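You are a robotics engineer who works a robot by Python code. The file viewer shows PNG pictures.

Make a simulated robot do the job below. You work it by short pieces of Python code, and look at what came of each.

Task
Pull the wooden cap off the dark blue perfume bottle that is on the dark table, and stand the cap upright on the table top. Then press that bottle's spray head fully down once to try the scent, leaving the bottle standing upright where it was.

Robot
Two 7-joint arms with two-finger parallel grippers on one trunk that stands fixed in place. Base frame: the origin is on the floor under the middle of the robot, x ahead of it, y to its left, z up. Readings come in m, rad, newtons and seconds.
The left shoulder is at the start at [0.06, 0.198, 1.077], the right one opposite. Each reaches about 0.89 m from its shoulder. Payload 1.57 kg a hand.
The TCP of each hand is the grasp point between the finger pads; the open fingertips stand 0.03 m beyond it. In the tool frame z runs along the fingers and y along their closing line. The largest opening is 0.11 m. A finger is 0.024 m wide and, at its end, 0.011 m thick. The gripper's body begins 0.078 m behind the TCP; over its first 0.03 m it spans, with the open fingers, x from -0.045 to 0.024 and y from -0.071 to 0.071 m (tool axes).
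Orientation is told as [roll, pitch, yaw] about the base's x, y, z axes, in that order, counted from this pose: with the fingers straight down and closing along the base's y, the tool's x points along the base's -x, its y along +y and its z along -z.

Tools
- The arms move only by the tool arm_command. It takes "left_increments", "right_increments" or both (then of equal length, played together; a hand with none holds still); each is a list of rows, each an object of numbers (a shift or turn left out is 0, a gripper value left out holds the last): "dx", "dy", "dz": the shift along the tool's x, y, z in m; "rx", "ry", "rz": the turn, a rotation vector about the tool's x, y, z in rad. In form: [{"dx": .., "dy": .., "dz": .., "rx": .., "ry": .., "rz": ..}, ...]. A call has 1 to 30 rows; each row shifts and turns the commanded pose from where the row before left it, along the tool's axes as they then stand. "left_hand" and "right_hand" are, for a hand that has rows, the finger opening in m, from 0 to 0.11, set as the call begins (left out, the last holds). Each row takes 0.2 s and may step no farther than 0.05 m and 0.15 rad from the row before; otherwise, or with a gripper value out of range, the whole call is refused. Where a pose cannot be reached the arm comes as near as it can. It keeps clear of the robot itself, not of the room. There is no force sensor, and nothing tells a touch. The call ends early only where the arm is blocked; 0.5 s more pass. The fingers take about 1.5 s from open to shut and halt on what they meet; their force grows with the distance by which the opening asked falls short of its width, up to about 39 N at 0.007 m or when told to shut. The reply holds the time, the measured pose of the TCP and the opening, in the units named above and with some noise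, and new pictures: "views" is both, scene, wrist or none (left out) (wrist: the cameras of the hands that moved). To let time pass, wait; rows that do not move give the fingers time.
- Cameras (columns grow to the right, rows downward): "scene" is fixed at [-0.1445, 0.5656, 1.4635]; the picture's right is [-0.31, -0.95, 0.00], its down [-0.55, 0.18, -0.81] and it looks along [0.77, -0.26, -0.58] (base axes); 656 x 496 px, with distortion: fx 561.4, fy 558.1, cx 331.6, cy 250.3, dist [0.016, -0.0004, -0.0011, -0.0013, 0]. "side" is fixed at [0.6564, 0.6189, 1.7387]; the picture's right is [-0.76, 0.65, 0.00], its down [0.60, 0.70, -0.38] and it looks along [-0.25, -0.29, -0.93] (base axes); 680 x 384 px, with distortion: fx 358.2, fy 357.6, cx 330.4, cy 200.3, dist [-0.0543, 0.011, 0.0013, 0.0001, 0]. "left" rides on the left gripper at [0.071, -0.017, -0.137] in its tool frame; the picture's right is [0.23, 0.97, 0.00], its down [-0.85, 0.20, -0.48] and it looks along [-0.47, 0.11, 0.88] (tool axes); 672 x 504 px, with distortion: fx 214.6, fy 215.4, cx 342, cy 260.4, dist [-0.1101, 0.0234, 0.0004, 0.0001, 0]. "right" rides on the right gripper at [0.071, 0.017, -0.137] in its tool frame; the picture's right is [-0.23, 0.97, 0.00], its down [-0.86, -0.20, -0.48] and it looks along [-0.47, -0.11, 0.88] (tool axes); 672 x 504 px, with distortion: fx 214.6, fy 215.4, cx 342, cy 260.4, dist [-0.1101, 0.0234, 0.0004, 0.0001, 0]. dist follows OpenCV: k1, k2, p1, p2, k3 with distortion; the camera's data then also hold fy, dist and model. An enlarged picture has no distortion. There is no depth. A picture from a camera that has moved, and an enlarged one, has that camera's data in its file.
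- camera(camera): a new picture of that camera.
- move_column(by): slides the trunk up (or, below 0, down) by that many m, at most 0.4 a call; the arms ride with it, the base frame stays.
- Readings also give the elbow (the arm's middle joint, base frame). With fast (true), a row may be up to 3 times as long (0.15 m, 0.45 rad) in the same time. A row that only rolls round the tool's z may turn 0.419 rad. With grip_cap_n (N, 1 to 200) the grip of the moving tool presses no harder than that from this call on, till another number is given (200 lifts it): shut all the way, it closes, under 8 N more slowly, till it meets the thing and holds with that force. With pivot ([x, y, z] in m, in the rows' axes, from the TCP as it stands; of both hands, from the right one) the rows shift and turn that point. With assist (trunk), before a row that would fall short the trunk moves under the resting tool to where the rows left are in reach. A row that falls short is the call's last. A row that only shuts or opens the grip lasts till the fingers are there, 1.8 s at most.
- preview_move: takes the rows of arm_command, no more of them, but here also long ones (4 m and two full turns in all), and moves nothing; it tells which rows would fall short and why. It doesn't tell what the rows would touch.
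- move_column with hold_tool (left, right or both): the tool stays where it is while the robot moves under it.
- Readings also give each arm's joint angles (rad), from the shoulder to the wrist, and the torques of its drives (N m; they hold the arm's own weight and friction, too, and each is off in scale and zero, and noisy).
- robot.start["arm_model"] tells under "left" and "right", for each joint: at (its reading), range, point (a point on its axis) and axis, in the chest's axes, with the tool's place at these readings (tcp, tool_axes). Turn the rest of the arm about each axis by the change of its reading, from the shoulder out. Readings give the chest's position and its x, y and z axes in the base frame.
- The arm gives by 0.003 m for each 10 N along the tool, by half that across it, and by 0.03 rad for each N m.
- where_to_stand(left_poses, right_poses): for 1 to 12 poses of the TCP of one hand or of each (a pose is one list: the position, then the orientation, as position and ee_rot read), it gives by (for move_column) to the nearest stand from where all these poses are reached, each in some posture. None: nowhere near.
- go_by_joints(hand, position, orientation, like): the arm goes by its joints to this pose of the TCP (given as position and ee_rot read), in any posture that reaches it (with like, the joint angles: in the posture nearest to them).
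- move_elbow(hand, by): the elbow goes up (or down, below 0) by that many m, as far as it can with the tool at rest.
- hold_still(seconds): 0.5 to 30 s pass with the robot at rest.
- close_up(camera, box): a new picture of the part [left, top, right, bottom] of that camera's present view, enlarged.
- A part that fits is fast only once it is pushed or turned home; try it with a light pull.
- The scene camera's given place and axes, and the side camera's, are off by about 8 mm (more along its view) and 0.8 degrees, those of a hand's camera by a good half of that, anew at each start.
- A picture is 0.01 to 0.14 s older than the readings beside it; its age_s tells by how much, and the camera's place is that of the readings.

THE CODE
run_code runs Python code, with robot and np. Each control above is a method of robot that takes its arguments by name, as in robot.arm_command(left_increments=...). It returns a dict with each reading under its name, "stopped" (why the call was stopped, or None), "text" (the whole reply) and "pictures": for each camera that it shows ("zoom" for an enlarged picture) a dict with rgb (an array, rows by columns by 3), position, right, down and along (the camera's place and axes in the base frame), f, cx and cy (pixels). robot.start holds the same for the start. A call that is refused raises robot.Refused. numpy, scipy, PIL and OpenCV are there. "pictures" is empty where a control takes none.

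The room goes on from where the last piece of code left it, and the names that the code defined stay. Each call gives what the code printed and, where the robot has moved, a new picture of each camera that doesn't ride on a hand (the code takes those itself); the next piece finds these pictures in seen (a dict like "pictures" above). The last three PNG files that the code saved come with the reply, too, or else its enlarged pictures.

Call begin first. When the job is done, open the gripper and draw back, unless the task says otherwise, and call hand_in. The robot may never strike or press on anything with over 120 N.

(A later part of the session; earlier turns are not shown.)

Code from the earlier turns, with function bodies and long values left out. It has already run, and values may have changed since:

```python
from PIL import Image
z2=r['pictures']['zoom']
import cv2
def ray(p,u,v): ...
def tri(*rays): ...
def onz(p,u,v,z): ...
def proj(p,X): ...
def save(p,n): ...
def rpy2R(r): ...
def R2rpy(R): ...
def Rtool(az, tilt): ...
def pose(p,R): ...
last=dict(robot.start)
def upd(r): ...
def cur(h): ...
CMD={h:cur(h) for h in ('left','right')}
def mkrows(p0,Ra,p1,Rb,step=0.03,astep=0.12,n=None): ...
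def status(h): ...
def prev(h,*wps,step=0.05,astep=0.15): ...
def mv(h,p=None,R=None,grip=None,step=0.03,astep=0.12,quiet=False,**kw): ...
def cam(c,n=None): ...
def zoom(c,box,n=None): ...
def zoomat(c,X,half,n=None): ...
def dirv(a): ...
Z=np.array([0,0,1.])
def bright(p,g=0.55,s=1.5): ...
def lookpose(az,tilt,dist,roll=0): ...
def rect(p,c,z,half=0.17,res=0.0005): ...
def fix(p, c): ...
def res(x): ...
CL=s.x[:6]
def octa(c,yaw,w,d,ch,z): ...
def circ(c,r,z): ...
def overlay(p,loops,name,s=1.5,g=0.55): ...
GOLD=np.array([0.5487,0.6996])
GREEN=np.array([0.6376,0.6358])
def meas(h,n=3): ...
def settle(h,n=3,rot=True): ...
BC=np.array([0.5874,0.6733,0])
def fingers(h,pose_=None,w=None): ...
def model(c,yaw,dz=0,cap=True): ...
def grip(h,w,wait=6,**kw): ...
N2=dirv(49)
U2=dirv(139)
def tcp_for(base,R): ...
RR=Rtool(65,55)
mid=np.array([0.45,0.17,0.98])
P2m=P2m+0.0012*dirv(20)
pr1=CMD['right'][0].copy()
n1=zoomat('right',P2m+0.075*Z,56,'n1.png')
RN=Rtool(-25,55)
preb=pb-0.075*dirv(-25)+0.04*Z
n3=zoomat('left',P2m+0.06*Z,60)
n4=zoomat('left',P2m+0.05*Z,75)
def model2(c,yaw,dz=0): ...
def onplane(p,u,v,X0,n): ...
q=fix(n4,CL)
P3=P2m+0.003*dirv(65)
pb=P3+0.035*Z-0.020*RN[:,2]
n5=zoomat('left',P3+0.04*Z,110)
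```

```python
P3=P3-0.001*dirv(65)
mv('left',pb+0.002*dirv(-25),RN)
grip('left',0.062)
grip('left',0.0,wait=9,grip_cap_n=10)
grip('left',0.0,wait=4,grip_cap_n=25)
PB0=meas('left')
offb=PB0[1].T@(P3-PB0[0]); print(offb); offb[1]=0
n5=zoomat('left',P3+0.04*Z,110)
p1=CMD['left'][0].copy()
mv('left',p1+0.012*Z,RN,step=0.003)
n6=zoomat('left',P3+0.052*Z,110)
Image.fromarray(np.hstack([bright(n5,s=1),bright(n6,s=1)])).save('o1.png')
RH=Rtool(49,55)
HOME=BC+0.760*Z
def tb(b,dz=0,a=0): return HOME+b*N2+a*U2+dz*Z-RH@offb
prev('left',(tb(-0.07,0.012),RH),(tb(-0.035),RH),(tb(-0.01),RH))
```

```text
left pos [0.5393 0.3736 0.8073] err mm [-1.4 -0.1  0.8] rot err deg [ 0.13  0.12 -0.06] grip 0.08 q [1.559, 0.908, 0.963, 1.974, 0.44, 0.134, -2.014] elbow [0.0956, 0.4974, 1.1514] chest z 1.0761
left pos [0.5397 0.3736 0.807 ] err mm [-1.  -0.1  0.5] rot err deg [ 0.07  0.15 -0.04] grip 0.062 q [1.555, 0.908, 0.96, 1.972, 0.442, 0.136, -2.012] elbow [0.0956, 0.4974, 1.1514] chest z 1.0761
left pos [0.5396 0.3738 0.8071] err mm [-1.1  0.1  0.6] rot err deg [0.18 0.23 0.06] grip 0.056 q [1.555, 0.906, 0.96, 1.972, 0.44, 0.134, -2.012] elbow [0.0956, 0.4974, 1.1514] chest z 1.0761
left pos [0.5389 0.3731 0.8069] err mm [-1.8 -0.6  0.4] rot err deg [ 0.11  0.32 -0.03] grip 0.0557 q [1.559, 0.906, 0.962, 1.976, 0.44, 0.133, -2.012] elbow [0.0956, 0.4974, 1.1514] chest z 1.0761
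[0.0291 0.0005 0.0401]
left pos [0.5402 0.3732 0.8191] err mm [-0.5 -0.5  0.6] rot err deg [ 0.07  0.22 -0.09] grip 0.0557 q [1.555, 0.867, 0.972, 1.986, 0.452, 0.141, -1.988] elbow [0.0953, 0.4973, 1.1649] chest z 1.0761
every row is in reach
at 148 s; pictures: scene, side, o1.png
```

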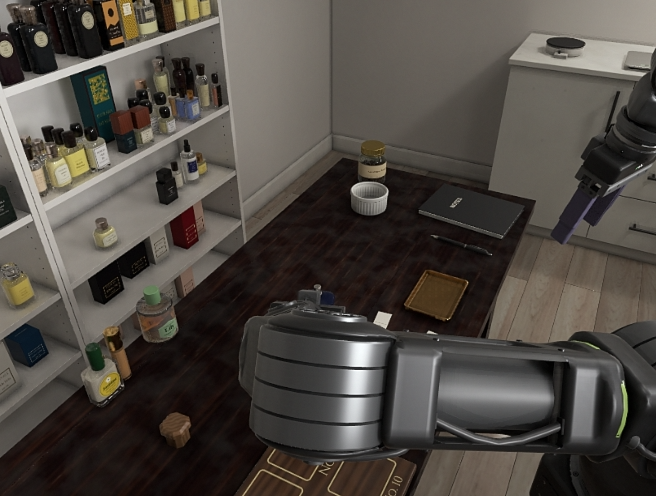

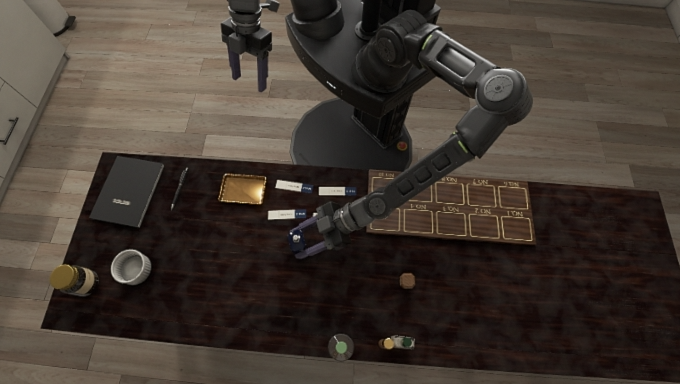

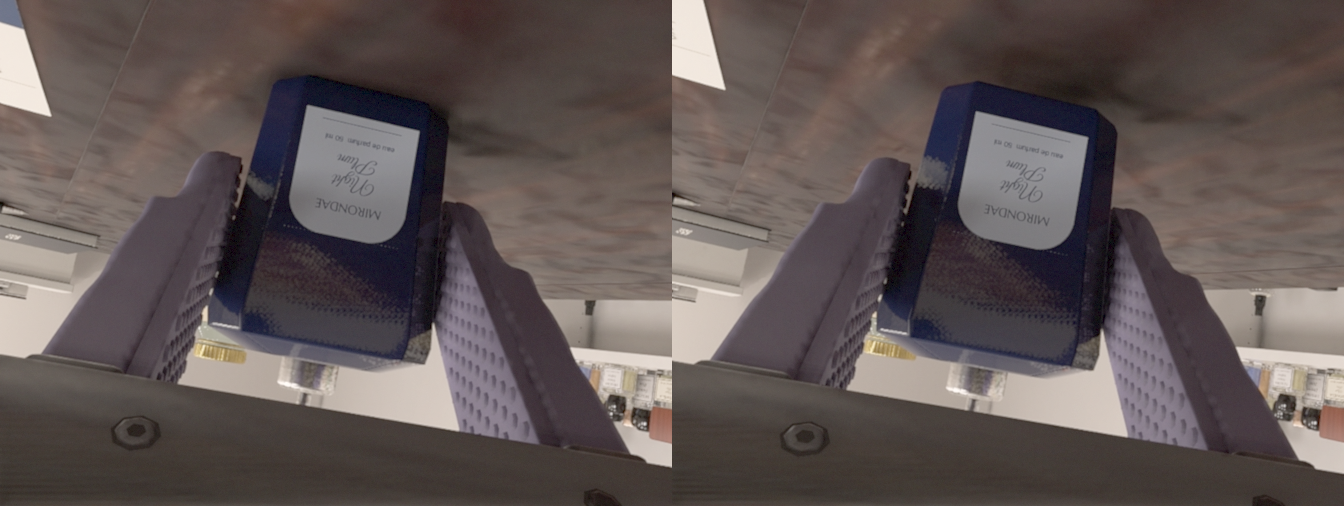

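```python
mv('left',tb(-0.075,0.012),RH,step=0.014,astep=0.06)
pm,Rm=meas('left',2); X=pm+Rm@offb-HOME; print('a,b,z',X@U2,X@N2,X[2])
n5=zoomat('left',HOME+0.04*Z-0.05*N2,130)
nb2=[circ(GOLD,0.0115,0.8618),circ(GOLD,0.0115,0.76),circ(GREEN,0.0135,0.859),circ(GREEN,0.0305,0.76),circ(GREEN,0.0305,0.825)]
overlay(fix(n5,CL),model2(pm+Rm@offb,139,X[2])+nb2,'o2.png')
g2=zoom('side',[315,290,435,384],'g2.png')
```

```text
left pos [0.5254 0.6039 0.8193] err mm [-2.2 -0.6  0.5] rot err deg [ 0.28  0.06 -0.26] grip 0.0557 q [1.651, 1.3, 1.332, 1.894, 0.41, -1.079, -1.641] elbow [0.0715, 0.5087, 1.0405] chest z 1.0736
a,b,z 0.0011566519688486696 -0.07655029165735328 0.01234634249157629
at 154 s; pictures: scene, side, o2.png, g2.png
```

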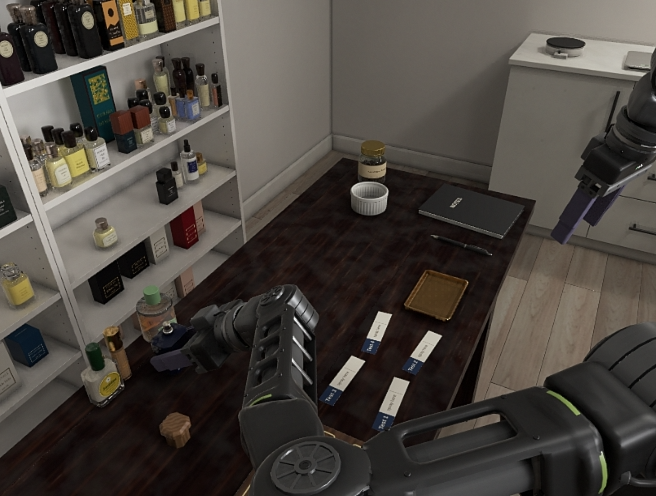

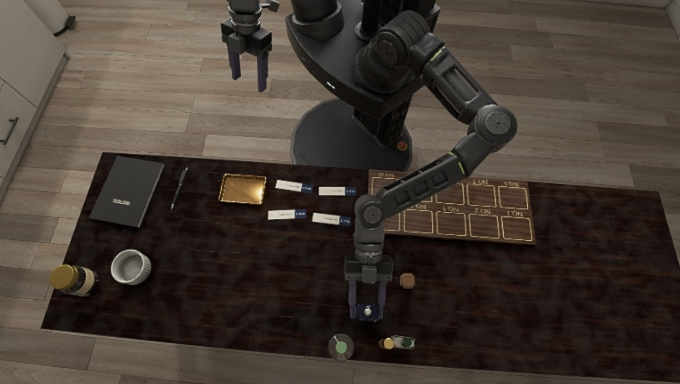

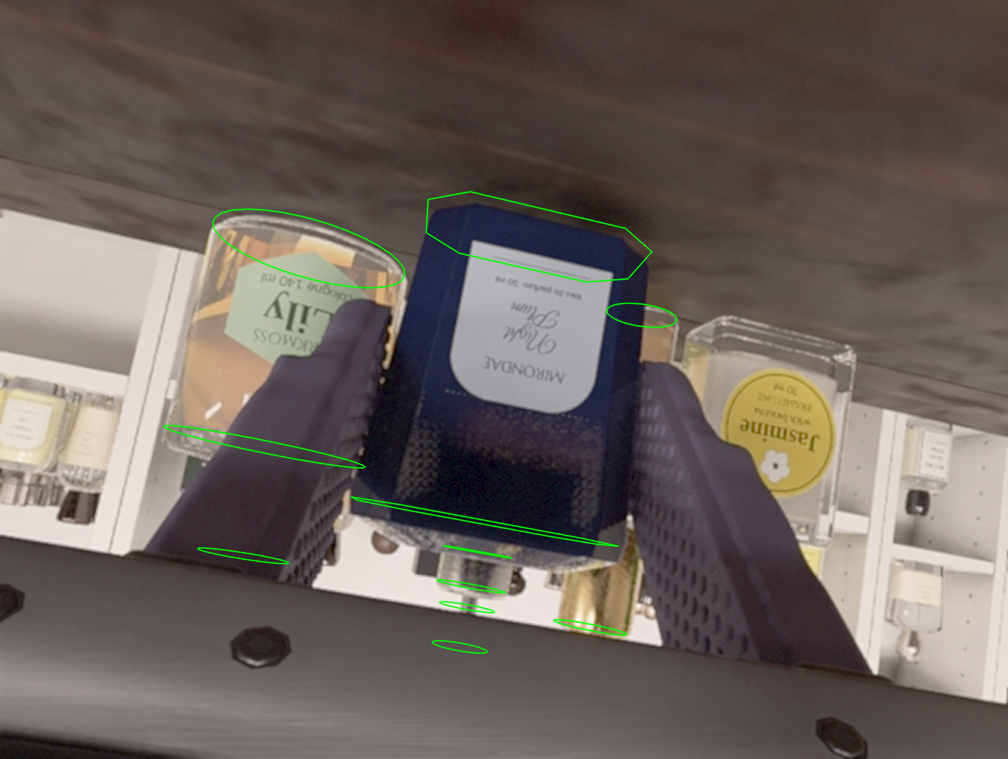

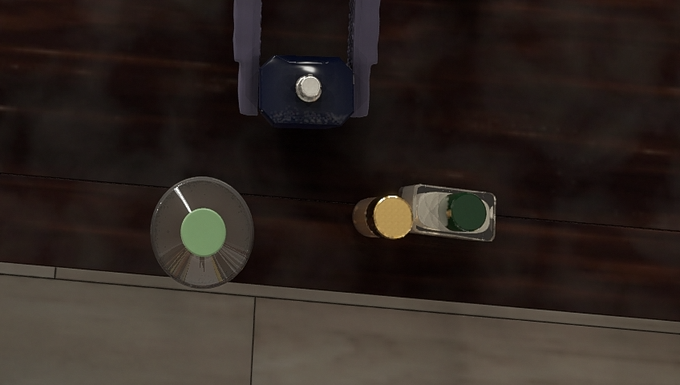

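```python
mv('left',tb(-0.038,0.006,-0.0005),RH,step=0.006)
g2=zoom('side',[335,315,405,365],'g2.png')
for dz in (0.003,0.0015,0.0,-0.001):
    mv('left',tb(-0.038,dz,-0.0005),RH,step=0.002,quiet=True)
    pm,Rm=meas('left',1); X=pm+Rm@offb-HOME
    print(dz,'a,b,z',np.round([X@U2,X@N2,X[2]],4),last['left_joint torques'])
g3=zoom('side',[315,290,435,384],'g3.png')
g4=zoom('scene',[85,285,215,395],'g4.png')
```

```text
left pos [0.55   0.6327 0.8129] err mm [-2.2  0.6  0.1] rot err deg [ 0.26  0.21 -0.23] grip 0.0557 q [1.58, 1.326, 1.321, 1.73, 0.431, -1.0, -1.693] elbow [0.0922, 0.5033, 1.0361] chest z 1.0767
0.003 a,b,z [ 0.0014 -0.0388  0.0032] [-4.1, -15.89, 9.78, 0.71, -1.12, 0.09, 0.06]
0.0015 a,b,z [ 0.0015 -0.0401  0.0014] [-4.3, -15.78, 9.66, 0.46, -1.13, 0.08, 0.07]
0.0 a,b,z [ 0.0013 -0.038   0.0003] [-4.12, -15.86, 9.81, 0.73, -1.12, 0.1, 0.07]
-0.001 a,b,z [ 0.0012 -0.038   0.0003] [-4.14, -15.87, 9.73, 0.7, -1.12, 0.11, 0.07]
at 160 s; pictures: scene, side, g2.png, g3.png, g4.png
```

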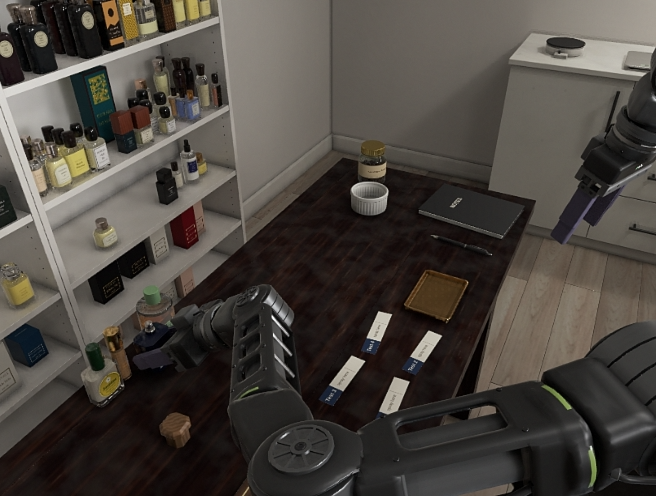

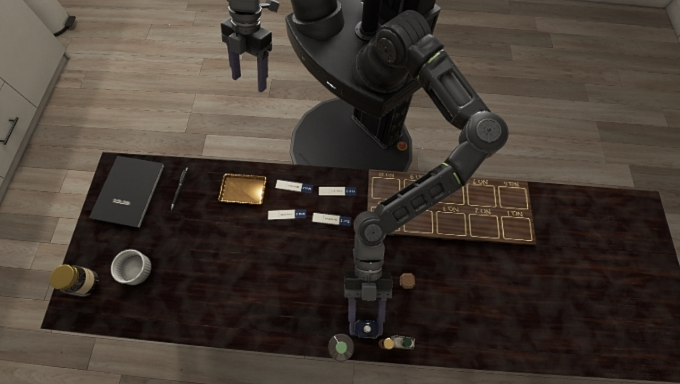

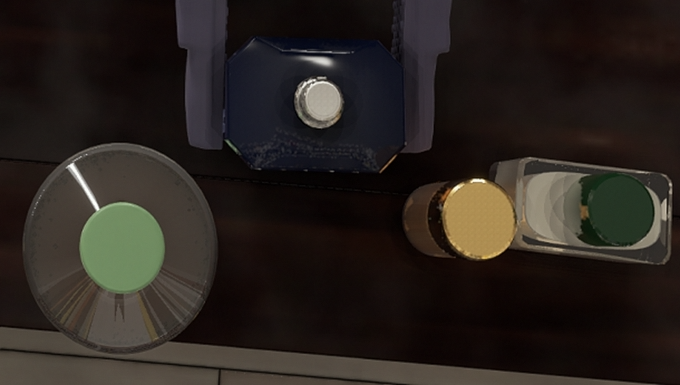

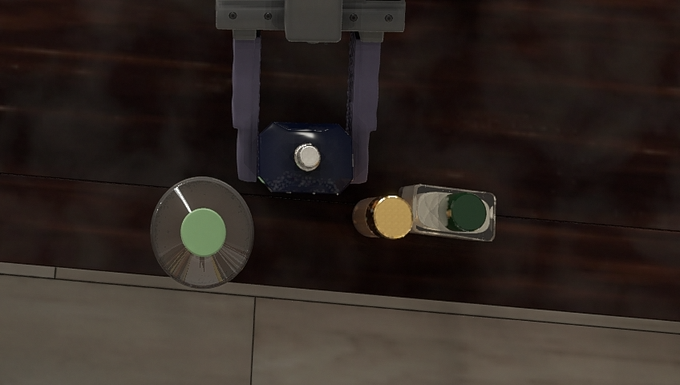

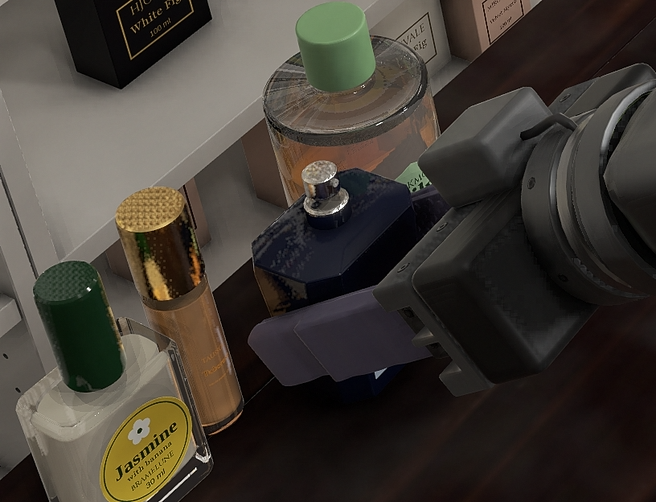

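```python
tq0=np.array(last['left_joint torques'])
for dz in (-0.001,-0.002,-0.003,-0.004):
    mv('left',tb(-0.038,dz,0.0005),RH,step=0.002,quiet=True)
    pm,Rm=meas('left',1); X=pm+Rm@offb-HOME; tq=np.array(last['left_joint torques'])
    print(dz,'a,b,z',np.round([X@U2,X@N2,X[2]],4),tq)
    if tq[1]-tq0[1]>0.7: print('touch');break
dzt=dz
g3=zoom('side',[335,315,405,365],'g3.png')
```

```text
-0.001 a,b,z [ 0.0021 -0.0377 -0.0017] [ -3.95 -16.06   9.52   0.52  -1.1    0.13   0.06]
-0.002 a,b,z [ 0.0024 -0.0375 -0.0019] [ -3.18 -14.07   7.41   0.51  -0.39  -0.13  -0.05]
touch
at 162 s; pictures: scene, side, g3.png
```

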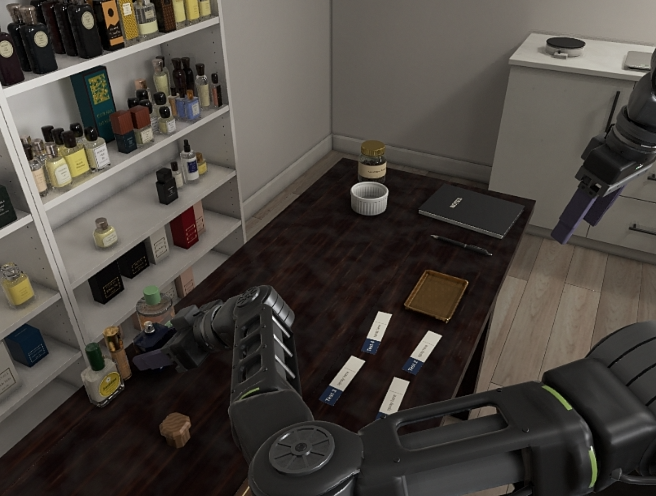

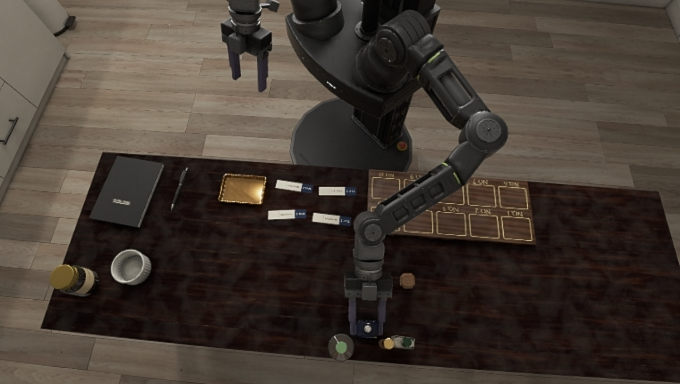

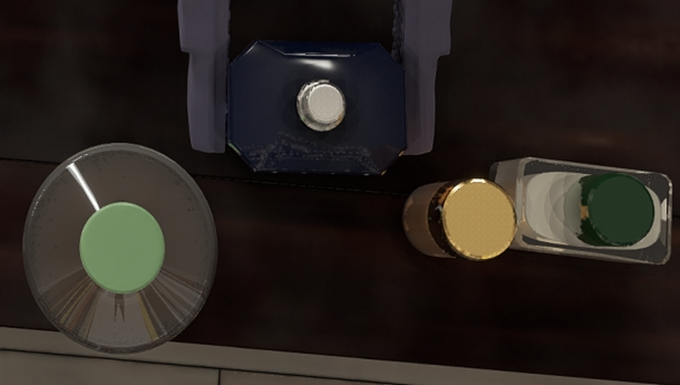

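```python
mv('left',tb(-0.038,-0.0012,0.0005),RH,quiet=True)
grip('left',0.063,wait=5)
mv('left',tb(-0.090,0.002,0.0005),RH,step=0.008)
grip('left',0.008,wait=7)
def tp(b,a=0.0005): return np.array([BC[0],BC[1],0.797])+(b-0.0495)*N2+a*U2
mv('left',tp(-0.045),RH,step=0.005)
g1=zoom('side',[335,315,405,365])
mv('left',tp(-0.022),RH,step=0.002)
g2=zoom('side',[335,315,405,365])
Image.fromarray(np.vstack([g1['rgb'],g2['rgb']])).save('o1.png')
g4=zoom('scene',[85,285,215,395],'g4.png')
```

```text
left pos [0.5501 0.6343 0.8047] err mm [-1.4  1.5 -0.9] rot err deg [ 0.09 -0.08 -0.01] grip 0.0626 q [1.576, 1.335, 1.309, 1.719, 0.415, -0.995, -1.676] elbow [0.0945, 0.5045, 1.0329] chest z 1.0767
left pos [0.5158 0.5939 0.8083] err mm [-1.6  0.4 -0.5] rot err deg [ 0.09 -0.08 -0.01] grip 0.0626 q [1.674, 1.325, 1.316, 1.936, 0.365, -1.103, -1.609] elbow [0.0634, 0.5069, 1.0351] chest z 1.0749
left pos [0.5159 0.5939 0.8084] err mm [-1.5  0.4 -0.4] rot err deg [ 0.    0.17 -0.05] grip 0.0079 q [1.67, 1.319, 1.314, 1.934, 0.372, -1.105, -1.611] elbow [0.0644, 0.5039, 1.034] chest z 1.0749
left pos [0.5258 0.6038 0.7982] err mm [0.8 1.5 1.2] rot err deg [0.07 0.25 0.2 ] grip 0.0079 q [1.641, 1.335, 1.293, 1.871, 0.361, -1.072, -1.611] elbow [0.0753, 0.5069, 1.0277] chest z 1.0749
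left pos [0.5403 0.6212 0.7955] err mm [ 0.2  1.5 -1.5] rot err deg [ 0.05  0.13 -0.05] grip 0.0079 q [1.6, 1.351, 1.299, 1.772, 0.379, -1.023, -1.651] elbow [0.0863, 0.5026, 1.0235] chest z 1.0765
at 173 s; pictures: scene, side, o1.png, g4.png
```

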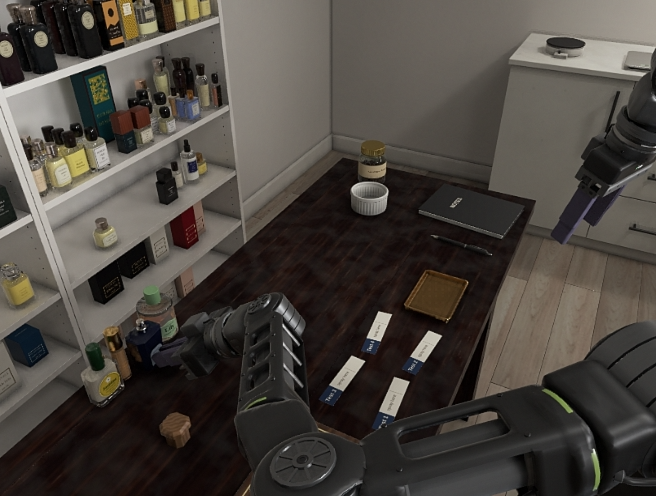

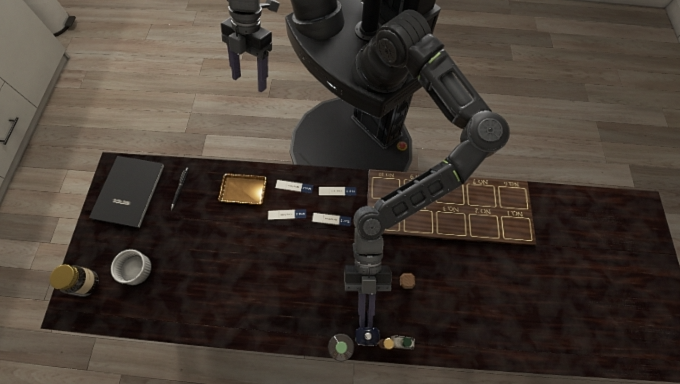

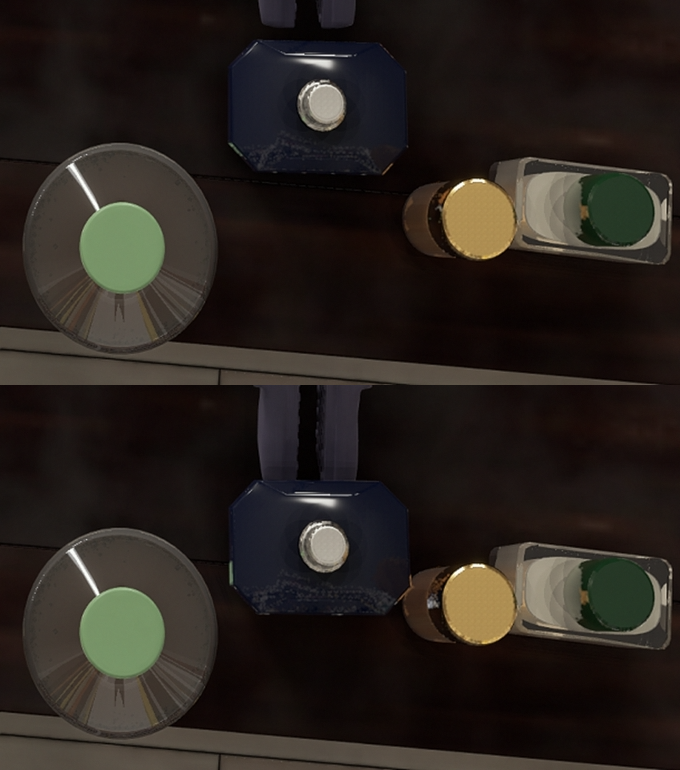

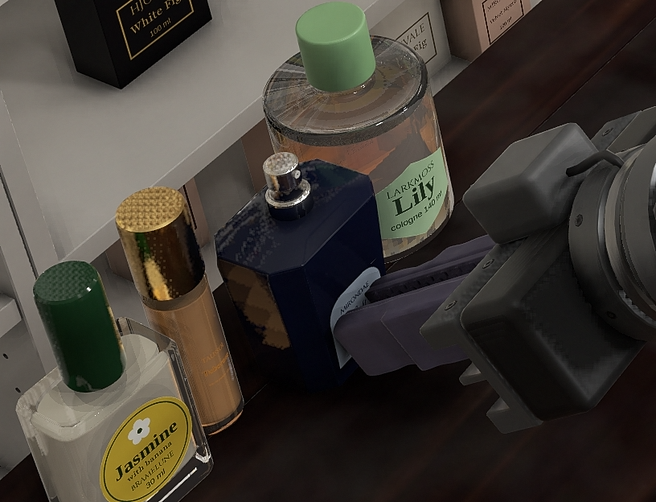

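```python
mv('left',tp(-0.003,0.0)+0.001*Z,RH,step=0.002)
g1=zoom('side',[315,310,435,384])
Image.fromarray(np.vstack([bright(z2,s=1),bright(g1,s=1)])).save('o1.png')
```

```text
left pos [0.5531 0.6333 0.799 ] err mm [ 0.1 -0.4  1. ] rot err deg [ 0.05  0.13 -0.17] grip 0.0079 q [1.56, 1.342, 1.295, 1.696, 0.41, -0.986, -1.672] elbow [0.0963, 0.5046, 1.0274] chest z 1.0765
at 175 s; pictures: scene, side, o1.png
```

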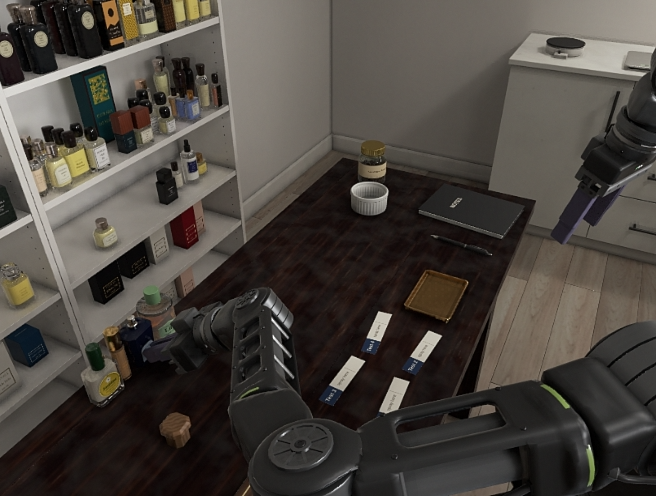

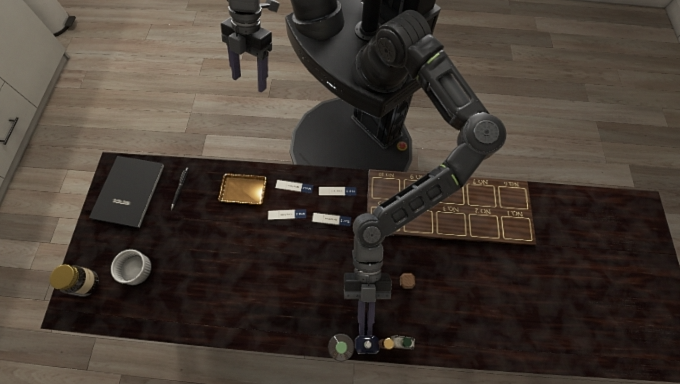

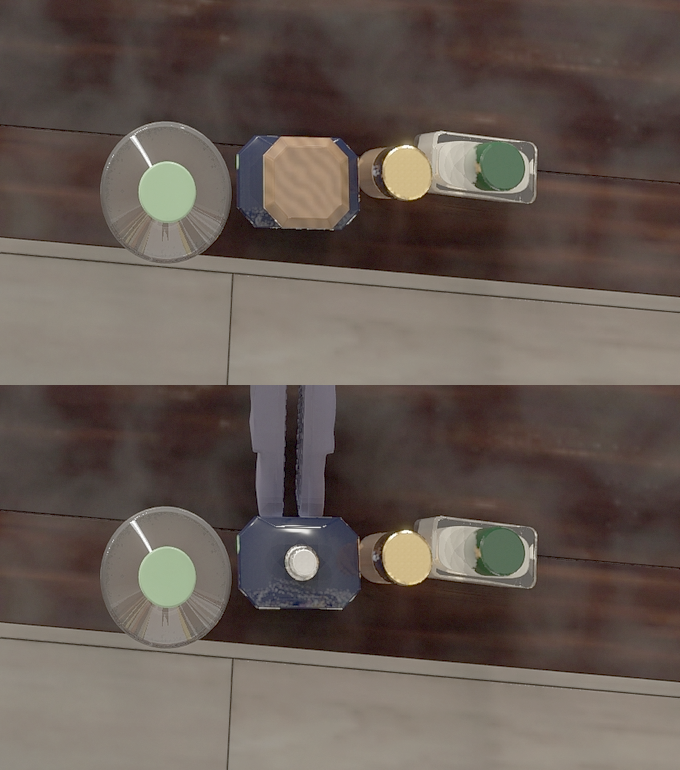

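```python
mv('left',tp(-0.0008,-0.0002)+0.001*Z,RH,step=0.001)
mv('left',tp(-0.04)+0.01*Z,RH,step=0.008)
g1=zoom('side',[315,310,435,384])
Image.fromarray(np.vstack([bright(z2,s=1),bright(g1,s=1)])).save('o1.png')
mv('left',tp(-0.05)+0.11*Z,RH,step=0.02,grip=0.0)
RP=Rtool(45,30)
edge=np.array([0.0105,0,0.030])
def tpress(z,dx=np.zeros(3)): return np.array([BC[0],BC[1],z])+dx-RP@edge
prev('left',(tpress(0.895),RP),(tpress(0.838),RP))
r=upd(robot.move_elbow(hand='left',by=0.15)); print(r['stopped']); status('left')
```

```text
left pos [0.5541 0.636  0.7983] err mm [-0.5  0.8  0.3] rot err deg [ 0.05  0.13 -0.05] grip 0.0079 q [1.557, 1.342, 1.293, 1.686, 0.412, -0.981, -1.674] elbow [0.0995, 0.4996, 1.0318] chest z 1.0765
left pos [0.5279 0.6079 0.8058] err mm [-0.4  1.8 -1.2] rot err deg [0.07 0.16 0.11] grip 0.0079 q [1.635, 1.321, 1.309, 1.864, 0.386, -1.07, -1.625] elbow [0.0743, 0.5038, 1.0324] chest z 1.0737
left pos [0.5218 0.5993 0.9061] err mm [ 0.1  0.8 -0.9] rot err deg [0.02 0.2  0.05] grip 0.0002 q [1.688, 1.162, 1.494, 1.974, 0.625, -1.152, -1.712] elbow [0.0628, 0.5078, 1.0918] chest z 1.0756
every row is in reach
None
left pos [0.5221 0.6006 0.906 ] err mm [ 0.4  2.1 -1. ] rot err deg [ 0.24 -0.08  0.01] grip 0.0002 q [1.475, 0.637, 1.021, 1.976, 0.733, -0.824, -1.229] elbow [0.108, 0.4613, 1.234] chest z 1.0756
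at 181 s; pictures: scene, side, o1.png
```

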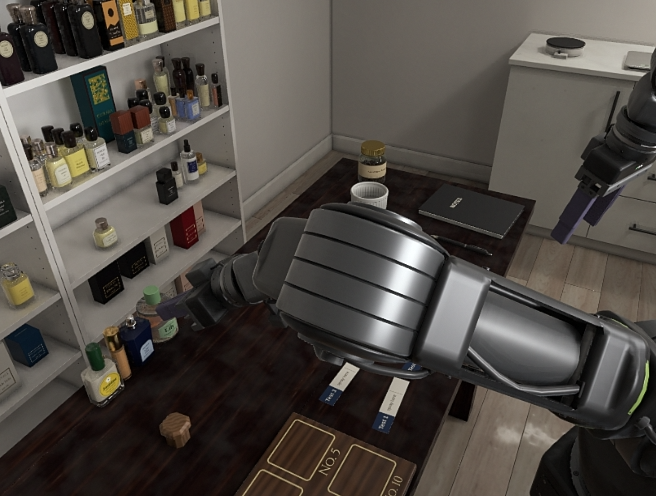

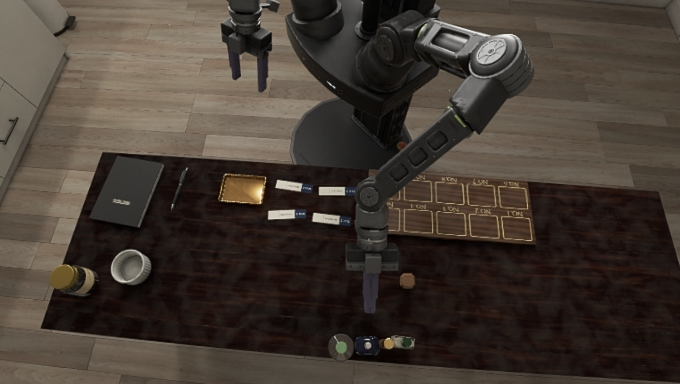

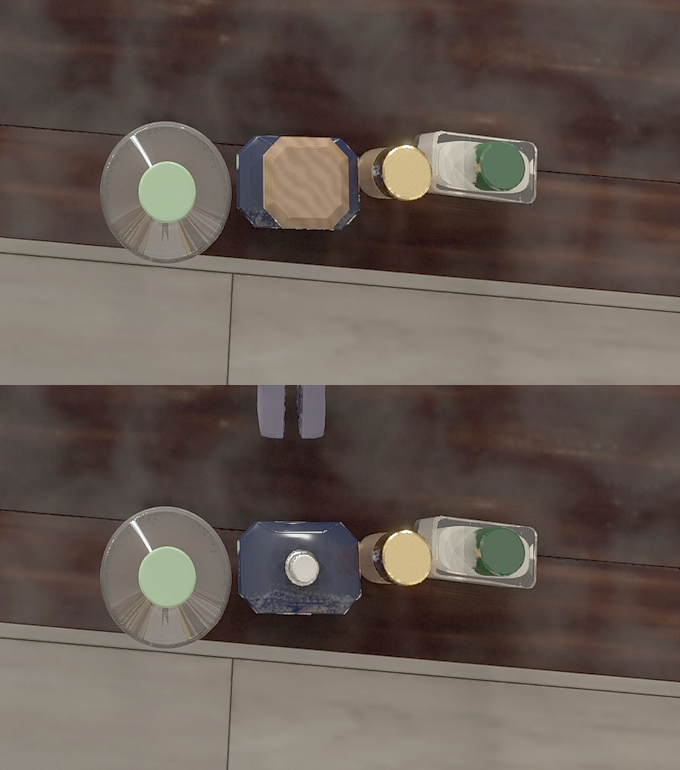

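```python
RV=Rtool(74,55); pvr=np.array([0.525,0.33,0.842])
prev('right',(mid,Rtool(50,40)),(pvr,RV))
mv('right',mid,Rtool(50,40),grip=0.11,quiet=True)
mv('right',pvr,RV,step=0.02)
mv('left',tpress(0.90),RP,step=0.02,astep=0.08)
mv('left',tpress(0.872),RP,step=0.008)
pm,Rm=meas('left',2); print('edge',pm+Rm@edge,last['left_joint torques'])
HT=np.array([BC[0],BC[1],0.852])
k1=zoomat('left',HT+0.005*Z,56)
k2=zoomat('right',HT,56)
overlay(fix(k1,CL),model2(BC,139)+fingers('left'),'o1.png')
Image.fromarray(bright(k2,0.8,2)[250:762,400:944]).save('o2.png')
k3=zoom('side',[335,315,405,365],'k3.png')
```

```text
every row is in reach
right pos [0.525  0.3303 0.8401] err mm [ 0.   0.3 -1.9] rot err deg [-0.25  0.14 -0.22] grip 0.1097 q [-0.223, 1.33, 0.541, 1.405, -0.956, 0.045, -0.134] elbow [0.3553, -0.1314, 1.148] chest z 1.0773
left pos [0.5833 0.6688 0.9313] err mm [ 0.1 -0.3  0.1] rot err deg [ 0.4  -0.12 -0.19] grip 0.0002 q [1.182, 0.848, 1.016, 1.126, 1.798, -0.955, -2.503] elbow [0.1757, 0.4647, 1.1815] chest z 1.0773
left pos [0.5828 0.6697 0.9033] err mm [-0.4  0.6  0.1] rot err deg [ 0.43 -0.09 -0.28] grip 0.0002 q [1.185, 0.878, 0.986, 1.147, 1.761, -0.906, -2.466] elbow [0.181, 0.4677, 1.1703] chest z 1.0773
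edge [0.5887 0.6741 0.8722] [-4.99, -19.34, 6.48, -4.14, -0.26, 0.44, 0.07]
at 190 s; pictures: scene, side, o1.png, o2.png, k3.png
```

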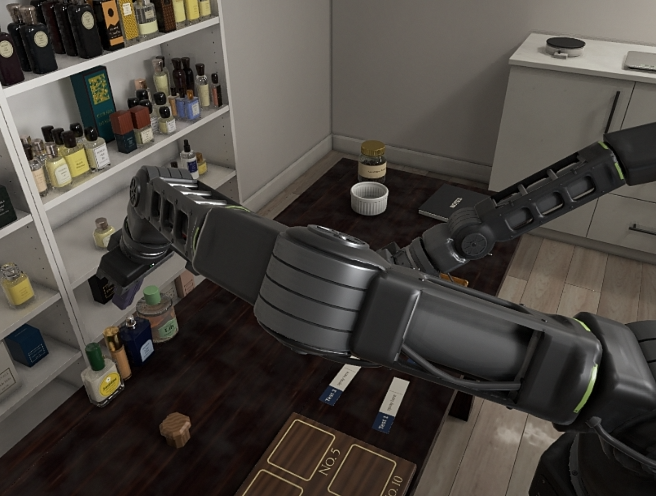

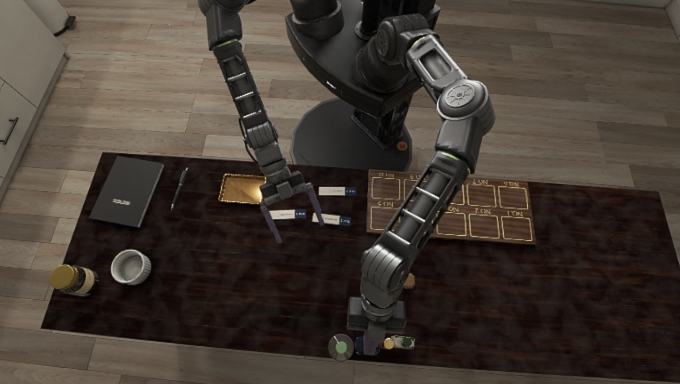

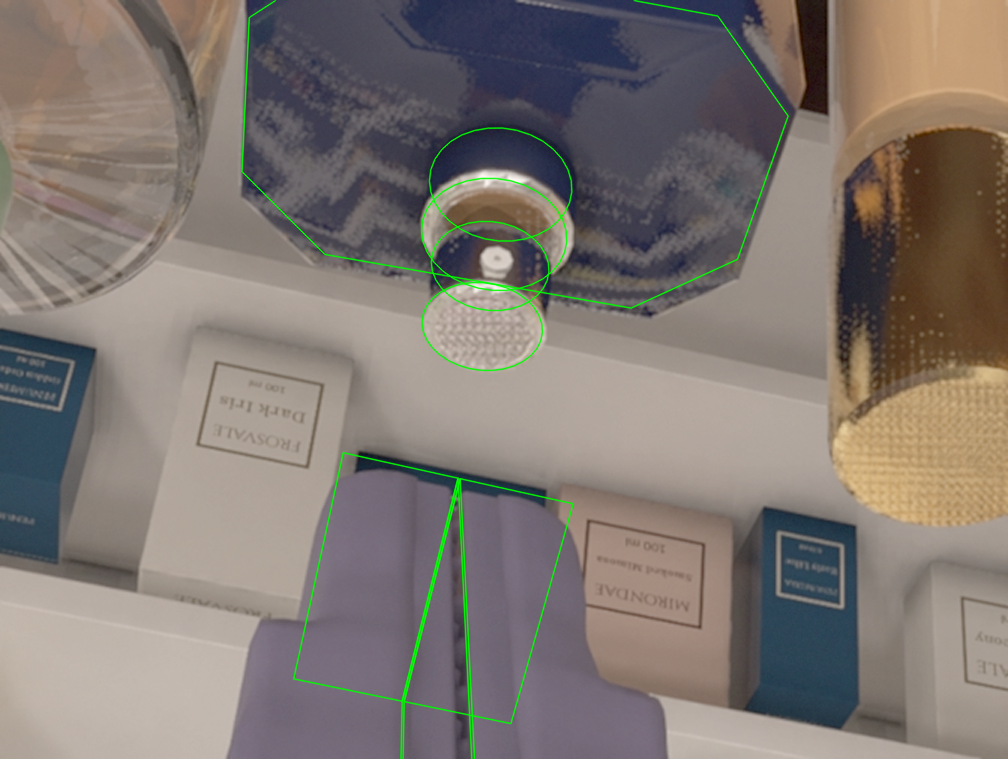

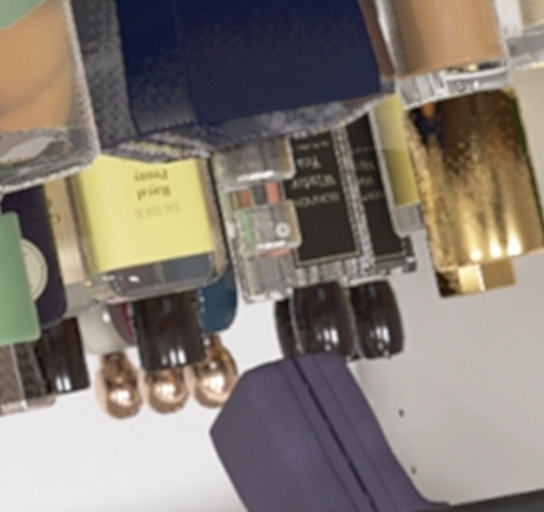

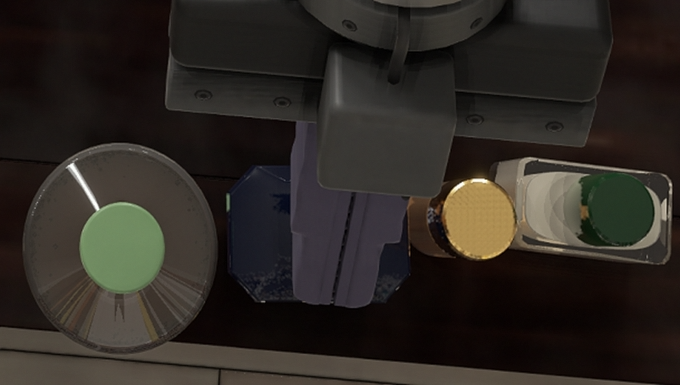

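```python
dxy=-0.001*N2
mv('left',tpress(0.857,dxy),RP,step=0.004)
pm,Rm=meas('left',2); X=pm+Rm@edge-HT; print('edge a,b,z',X@U2,X@N2,X[2],last['left_joint torques'])
def rview():
    k=zoom('right',RB); return k
pp=cam('right'); u,v=proj(pp,HT)[0]; RB=[u-56,v-42,u+56,v+42]
def crop(k,X,s=4,w=60,h=60,g=0.8):
    u,v=proj(k,X)[0].astype(int); im=(255*(k['rgb']/255.)**g).astype(np.uint8)[max(v-h,0):v+h,max(u-w,0):u+w]
    return cv2.resize(im,None,fx=s,fy=s,interpolation=cv2.INTER_CUBIC)[::-1,::-1]
k1=zoomat('left',HT+0.0*Z,56); k2=rview(); k4=zoomat('scene',HT,55)
overlay(fix(k1,CL),model2(BC,139)[2:]+fingers('left'),'o1.png')
Image.fromarray(np.hstack([crop(k2,HT),crop(k4,HT,s=3,w=80,h=80)[::-1,::-1]])).save('o2.png')
```

```text
left pos [0.5825 0.6702 0.8882] err mm [-0.1  1.8 -0. ] rot err deg [ 0.36 -0.16 -0.34] grip 0.0002 q [1.183, 0.897, 0.97, 1.152, 1.744, -0.881, -2.45] elbow [0.1856, 0.4702, 1.1677] chest z 1.0773
edge a,b,z 0.0012174003616359568 0.00046544689935955076 0.005057804280773404 [-4.97, -19.21, 6.48, -4.13, -0.25, 0.44, 0.06]
at 193 s; pictures: scene, side, o1.png, o2.png
```

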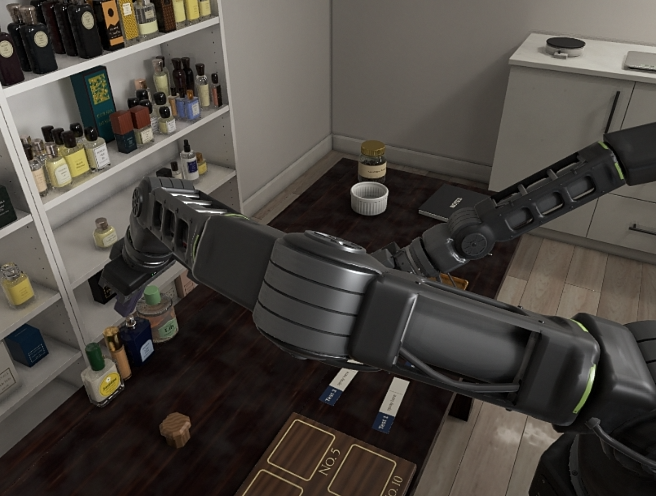

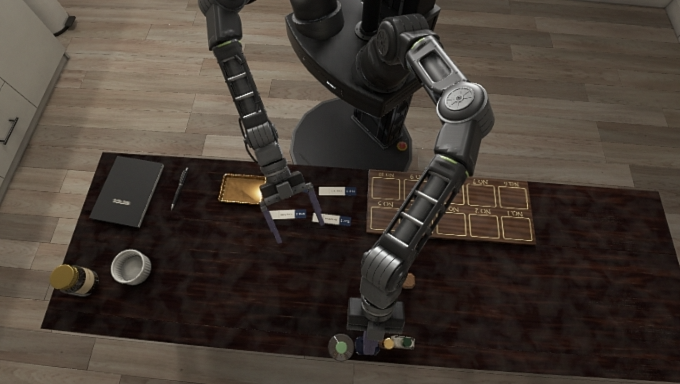

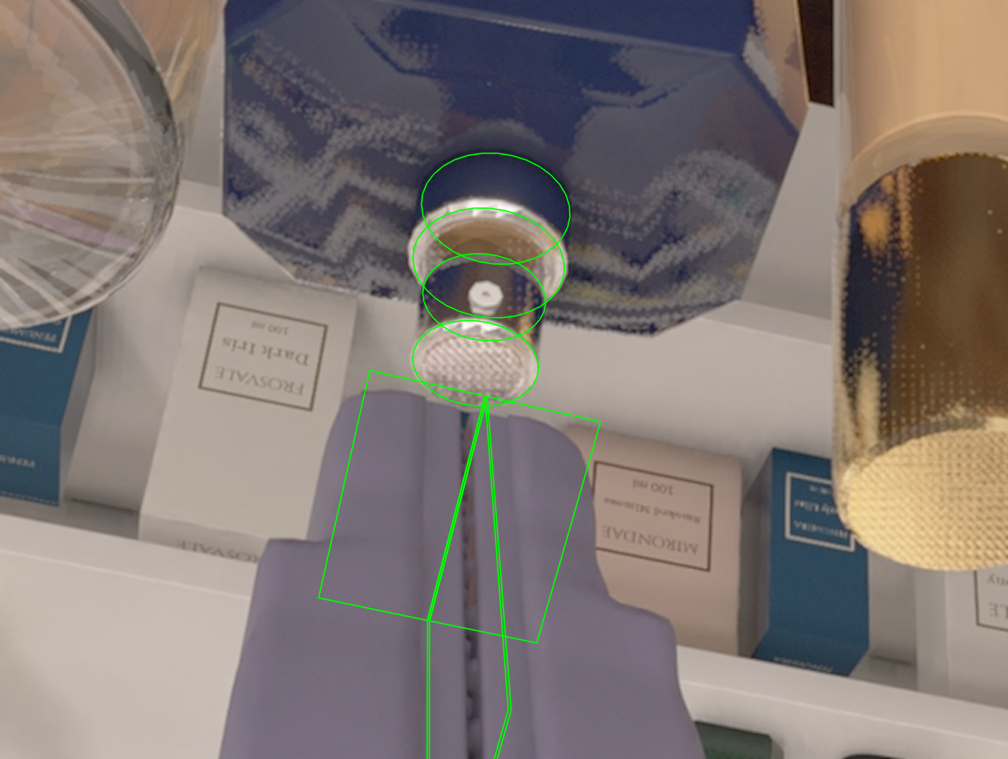

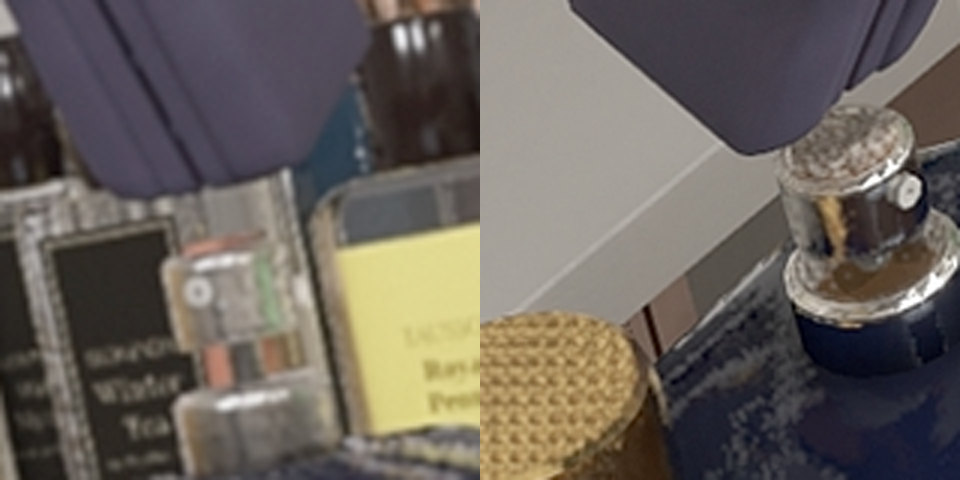

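```python
tq0=np.array(last['left_joint torques'])
before=crop(k2,HT)
mv('left',tpress(0.8435,dxy),RP,step=0.0035)
pm,Rm=cur('left'); X=pm+Rm@edge-HT; print('edge a,b,z',X@U2,X@N2,X[2],np.array(last['left_joint torques'])-tq0)
k2=rview(); k4=zoomat('scene',HT,55); k1=zoomat('left',HT,56,'k1.png')
Image.fromarray(np.hstack([before,crop(k2,HT),crop(k4,HT,s=3,w=80,h=80)[::-1,::-1]])).save('o2.png')
```

```text
left pos [0.5834 0.6704 0.8804] err mm [0.8 2.  5.7] rot err deg [ 0.76 -0.49 -0.31] grip 0.0002 q [1.185, 0.908, 0.96, 1.159, 1.728, -0.862, -2.435] elbow [0.1847, 0.4688, 1.1587] chest z 1.0769
edge a,b,z 0.0007432594209472287 0.0015642162185517726 -0.002735884952856593 [ 1.61  6.89 -3.42  2.36  0.66 -0.69 -0.05]
at 194 s; pictures: scene, side, k1.png, o2.png
```

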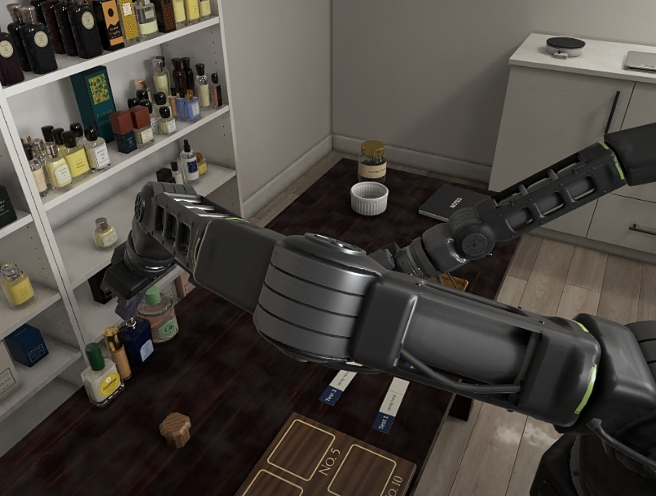

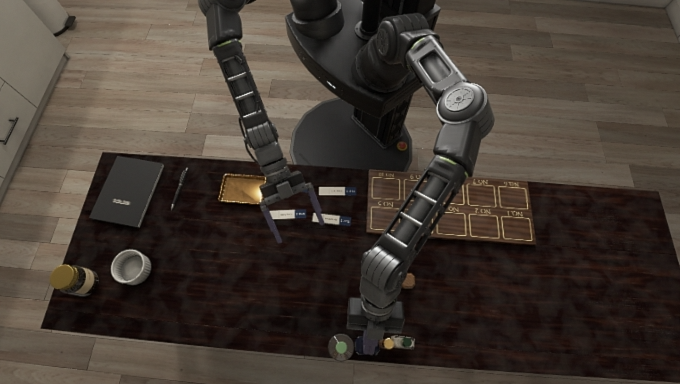

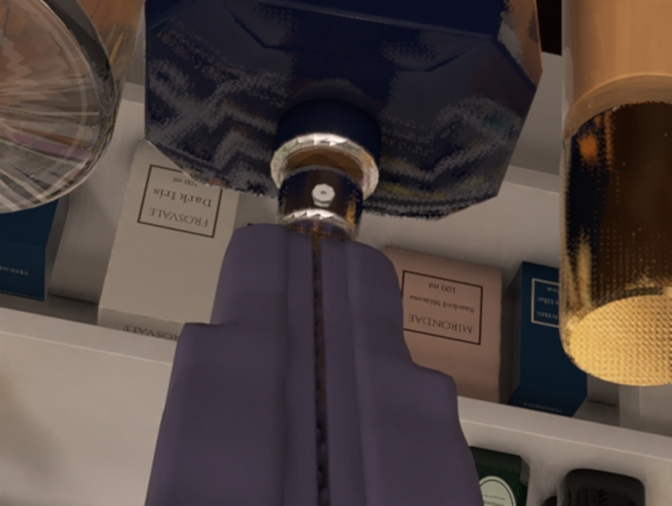

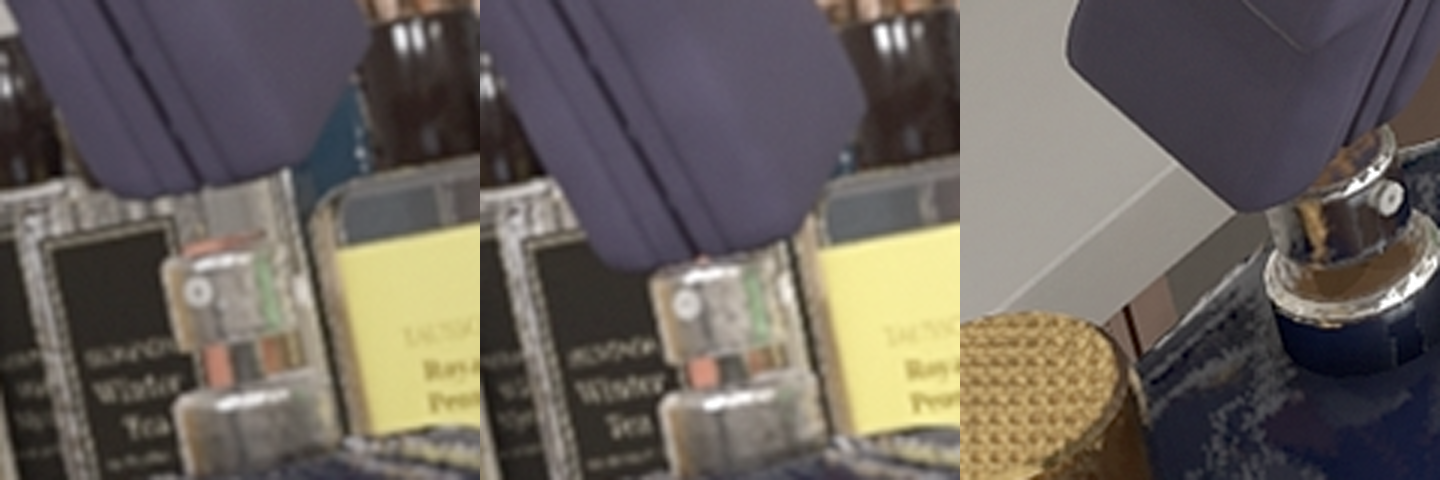

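```python
def look():
    pm,Rm=cur('left'); X=pm+Rm@edge-HT; print('edge a,b,z',np.round([X@U2,X@N2,X[2]],4),np.array(last['left_joint torques'])-tq0)
    k2=rview(); k4=zoomat('scene',HT,55)
    Image.fromarray(np.hstack([before,crop(k2,HT),crop(k4,HT,s=3,w=80,h=80)[::-1,::-1]])).save('o2.png')
    return k2
mv('left',tpress(0.836,dxy-0.001*N2),RP,step=0.003)
kk1=look()
```

```text
left pos [0.583  0.6685 0.8794] err mm [ 1.1  0.9 12.2] rot err deg [ 1.   -0.66 -0.22] grip 0.0002 q [1.185, 0.909, 0.953, 1.162, 1.719, -0.852, -2.426] elbow [0.1838, 0.4697, 1.1599] chest z 1.0764
edge a,b,z [-0.0002  0.     -0.0037] [ 2.49 13.53 -6.33  5.5   1.26 -1.26  0.07]
at 194 s; pictures: scene, side, o2.png
```

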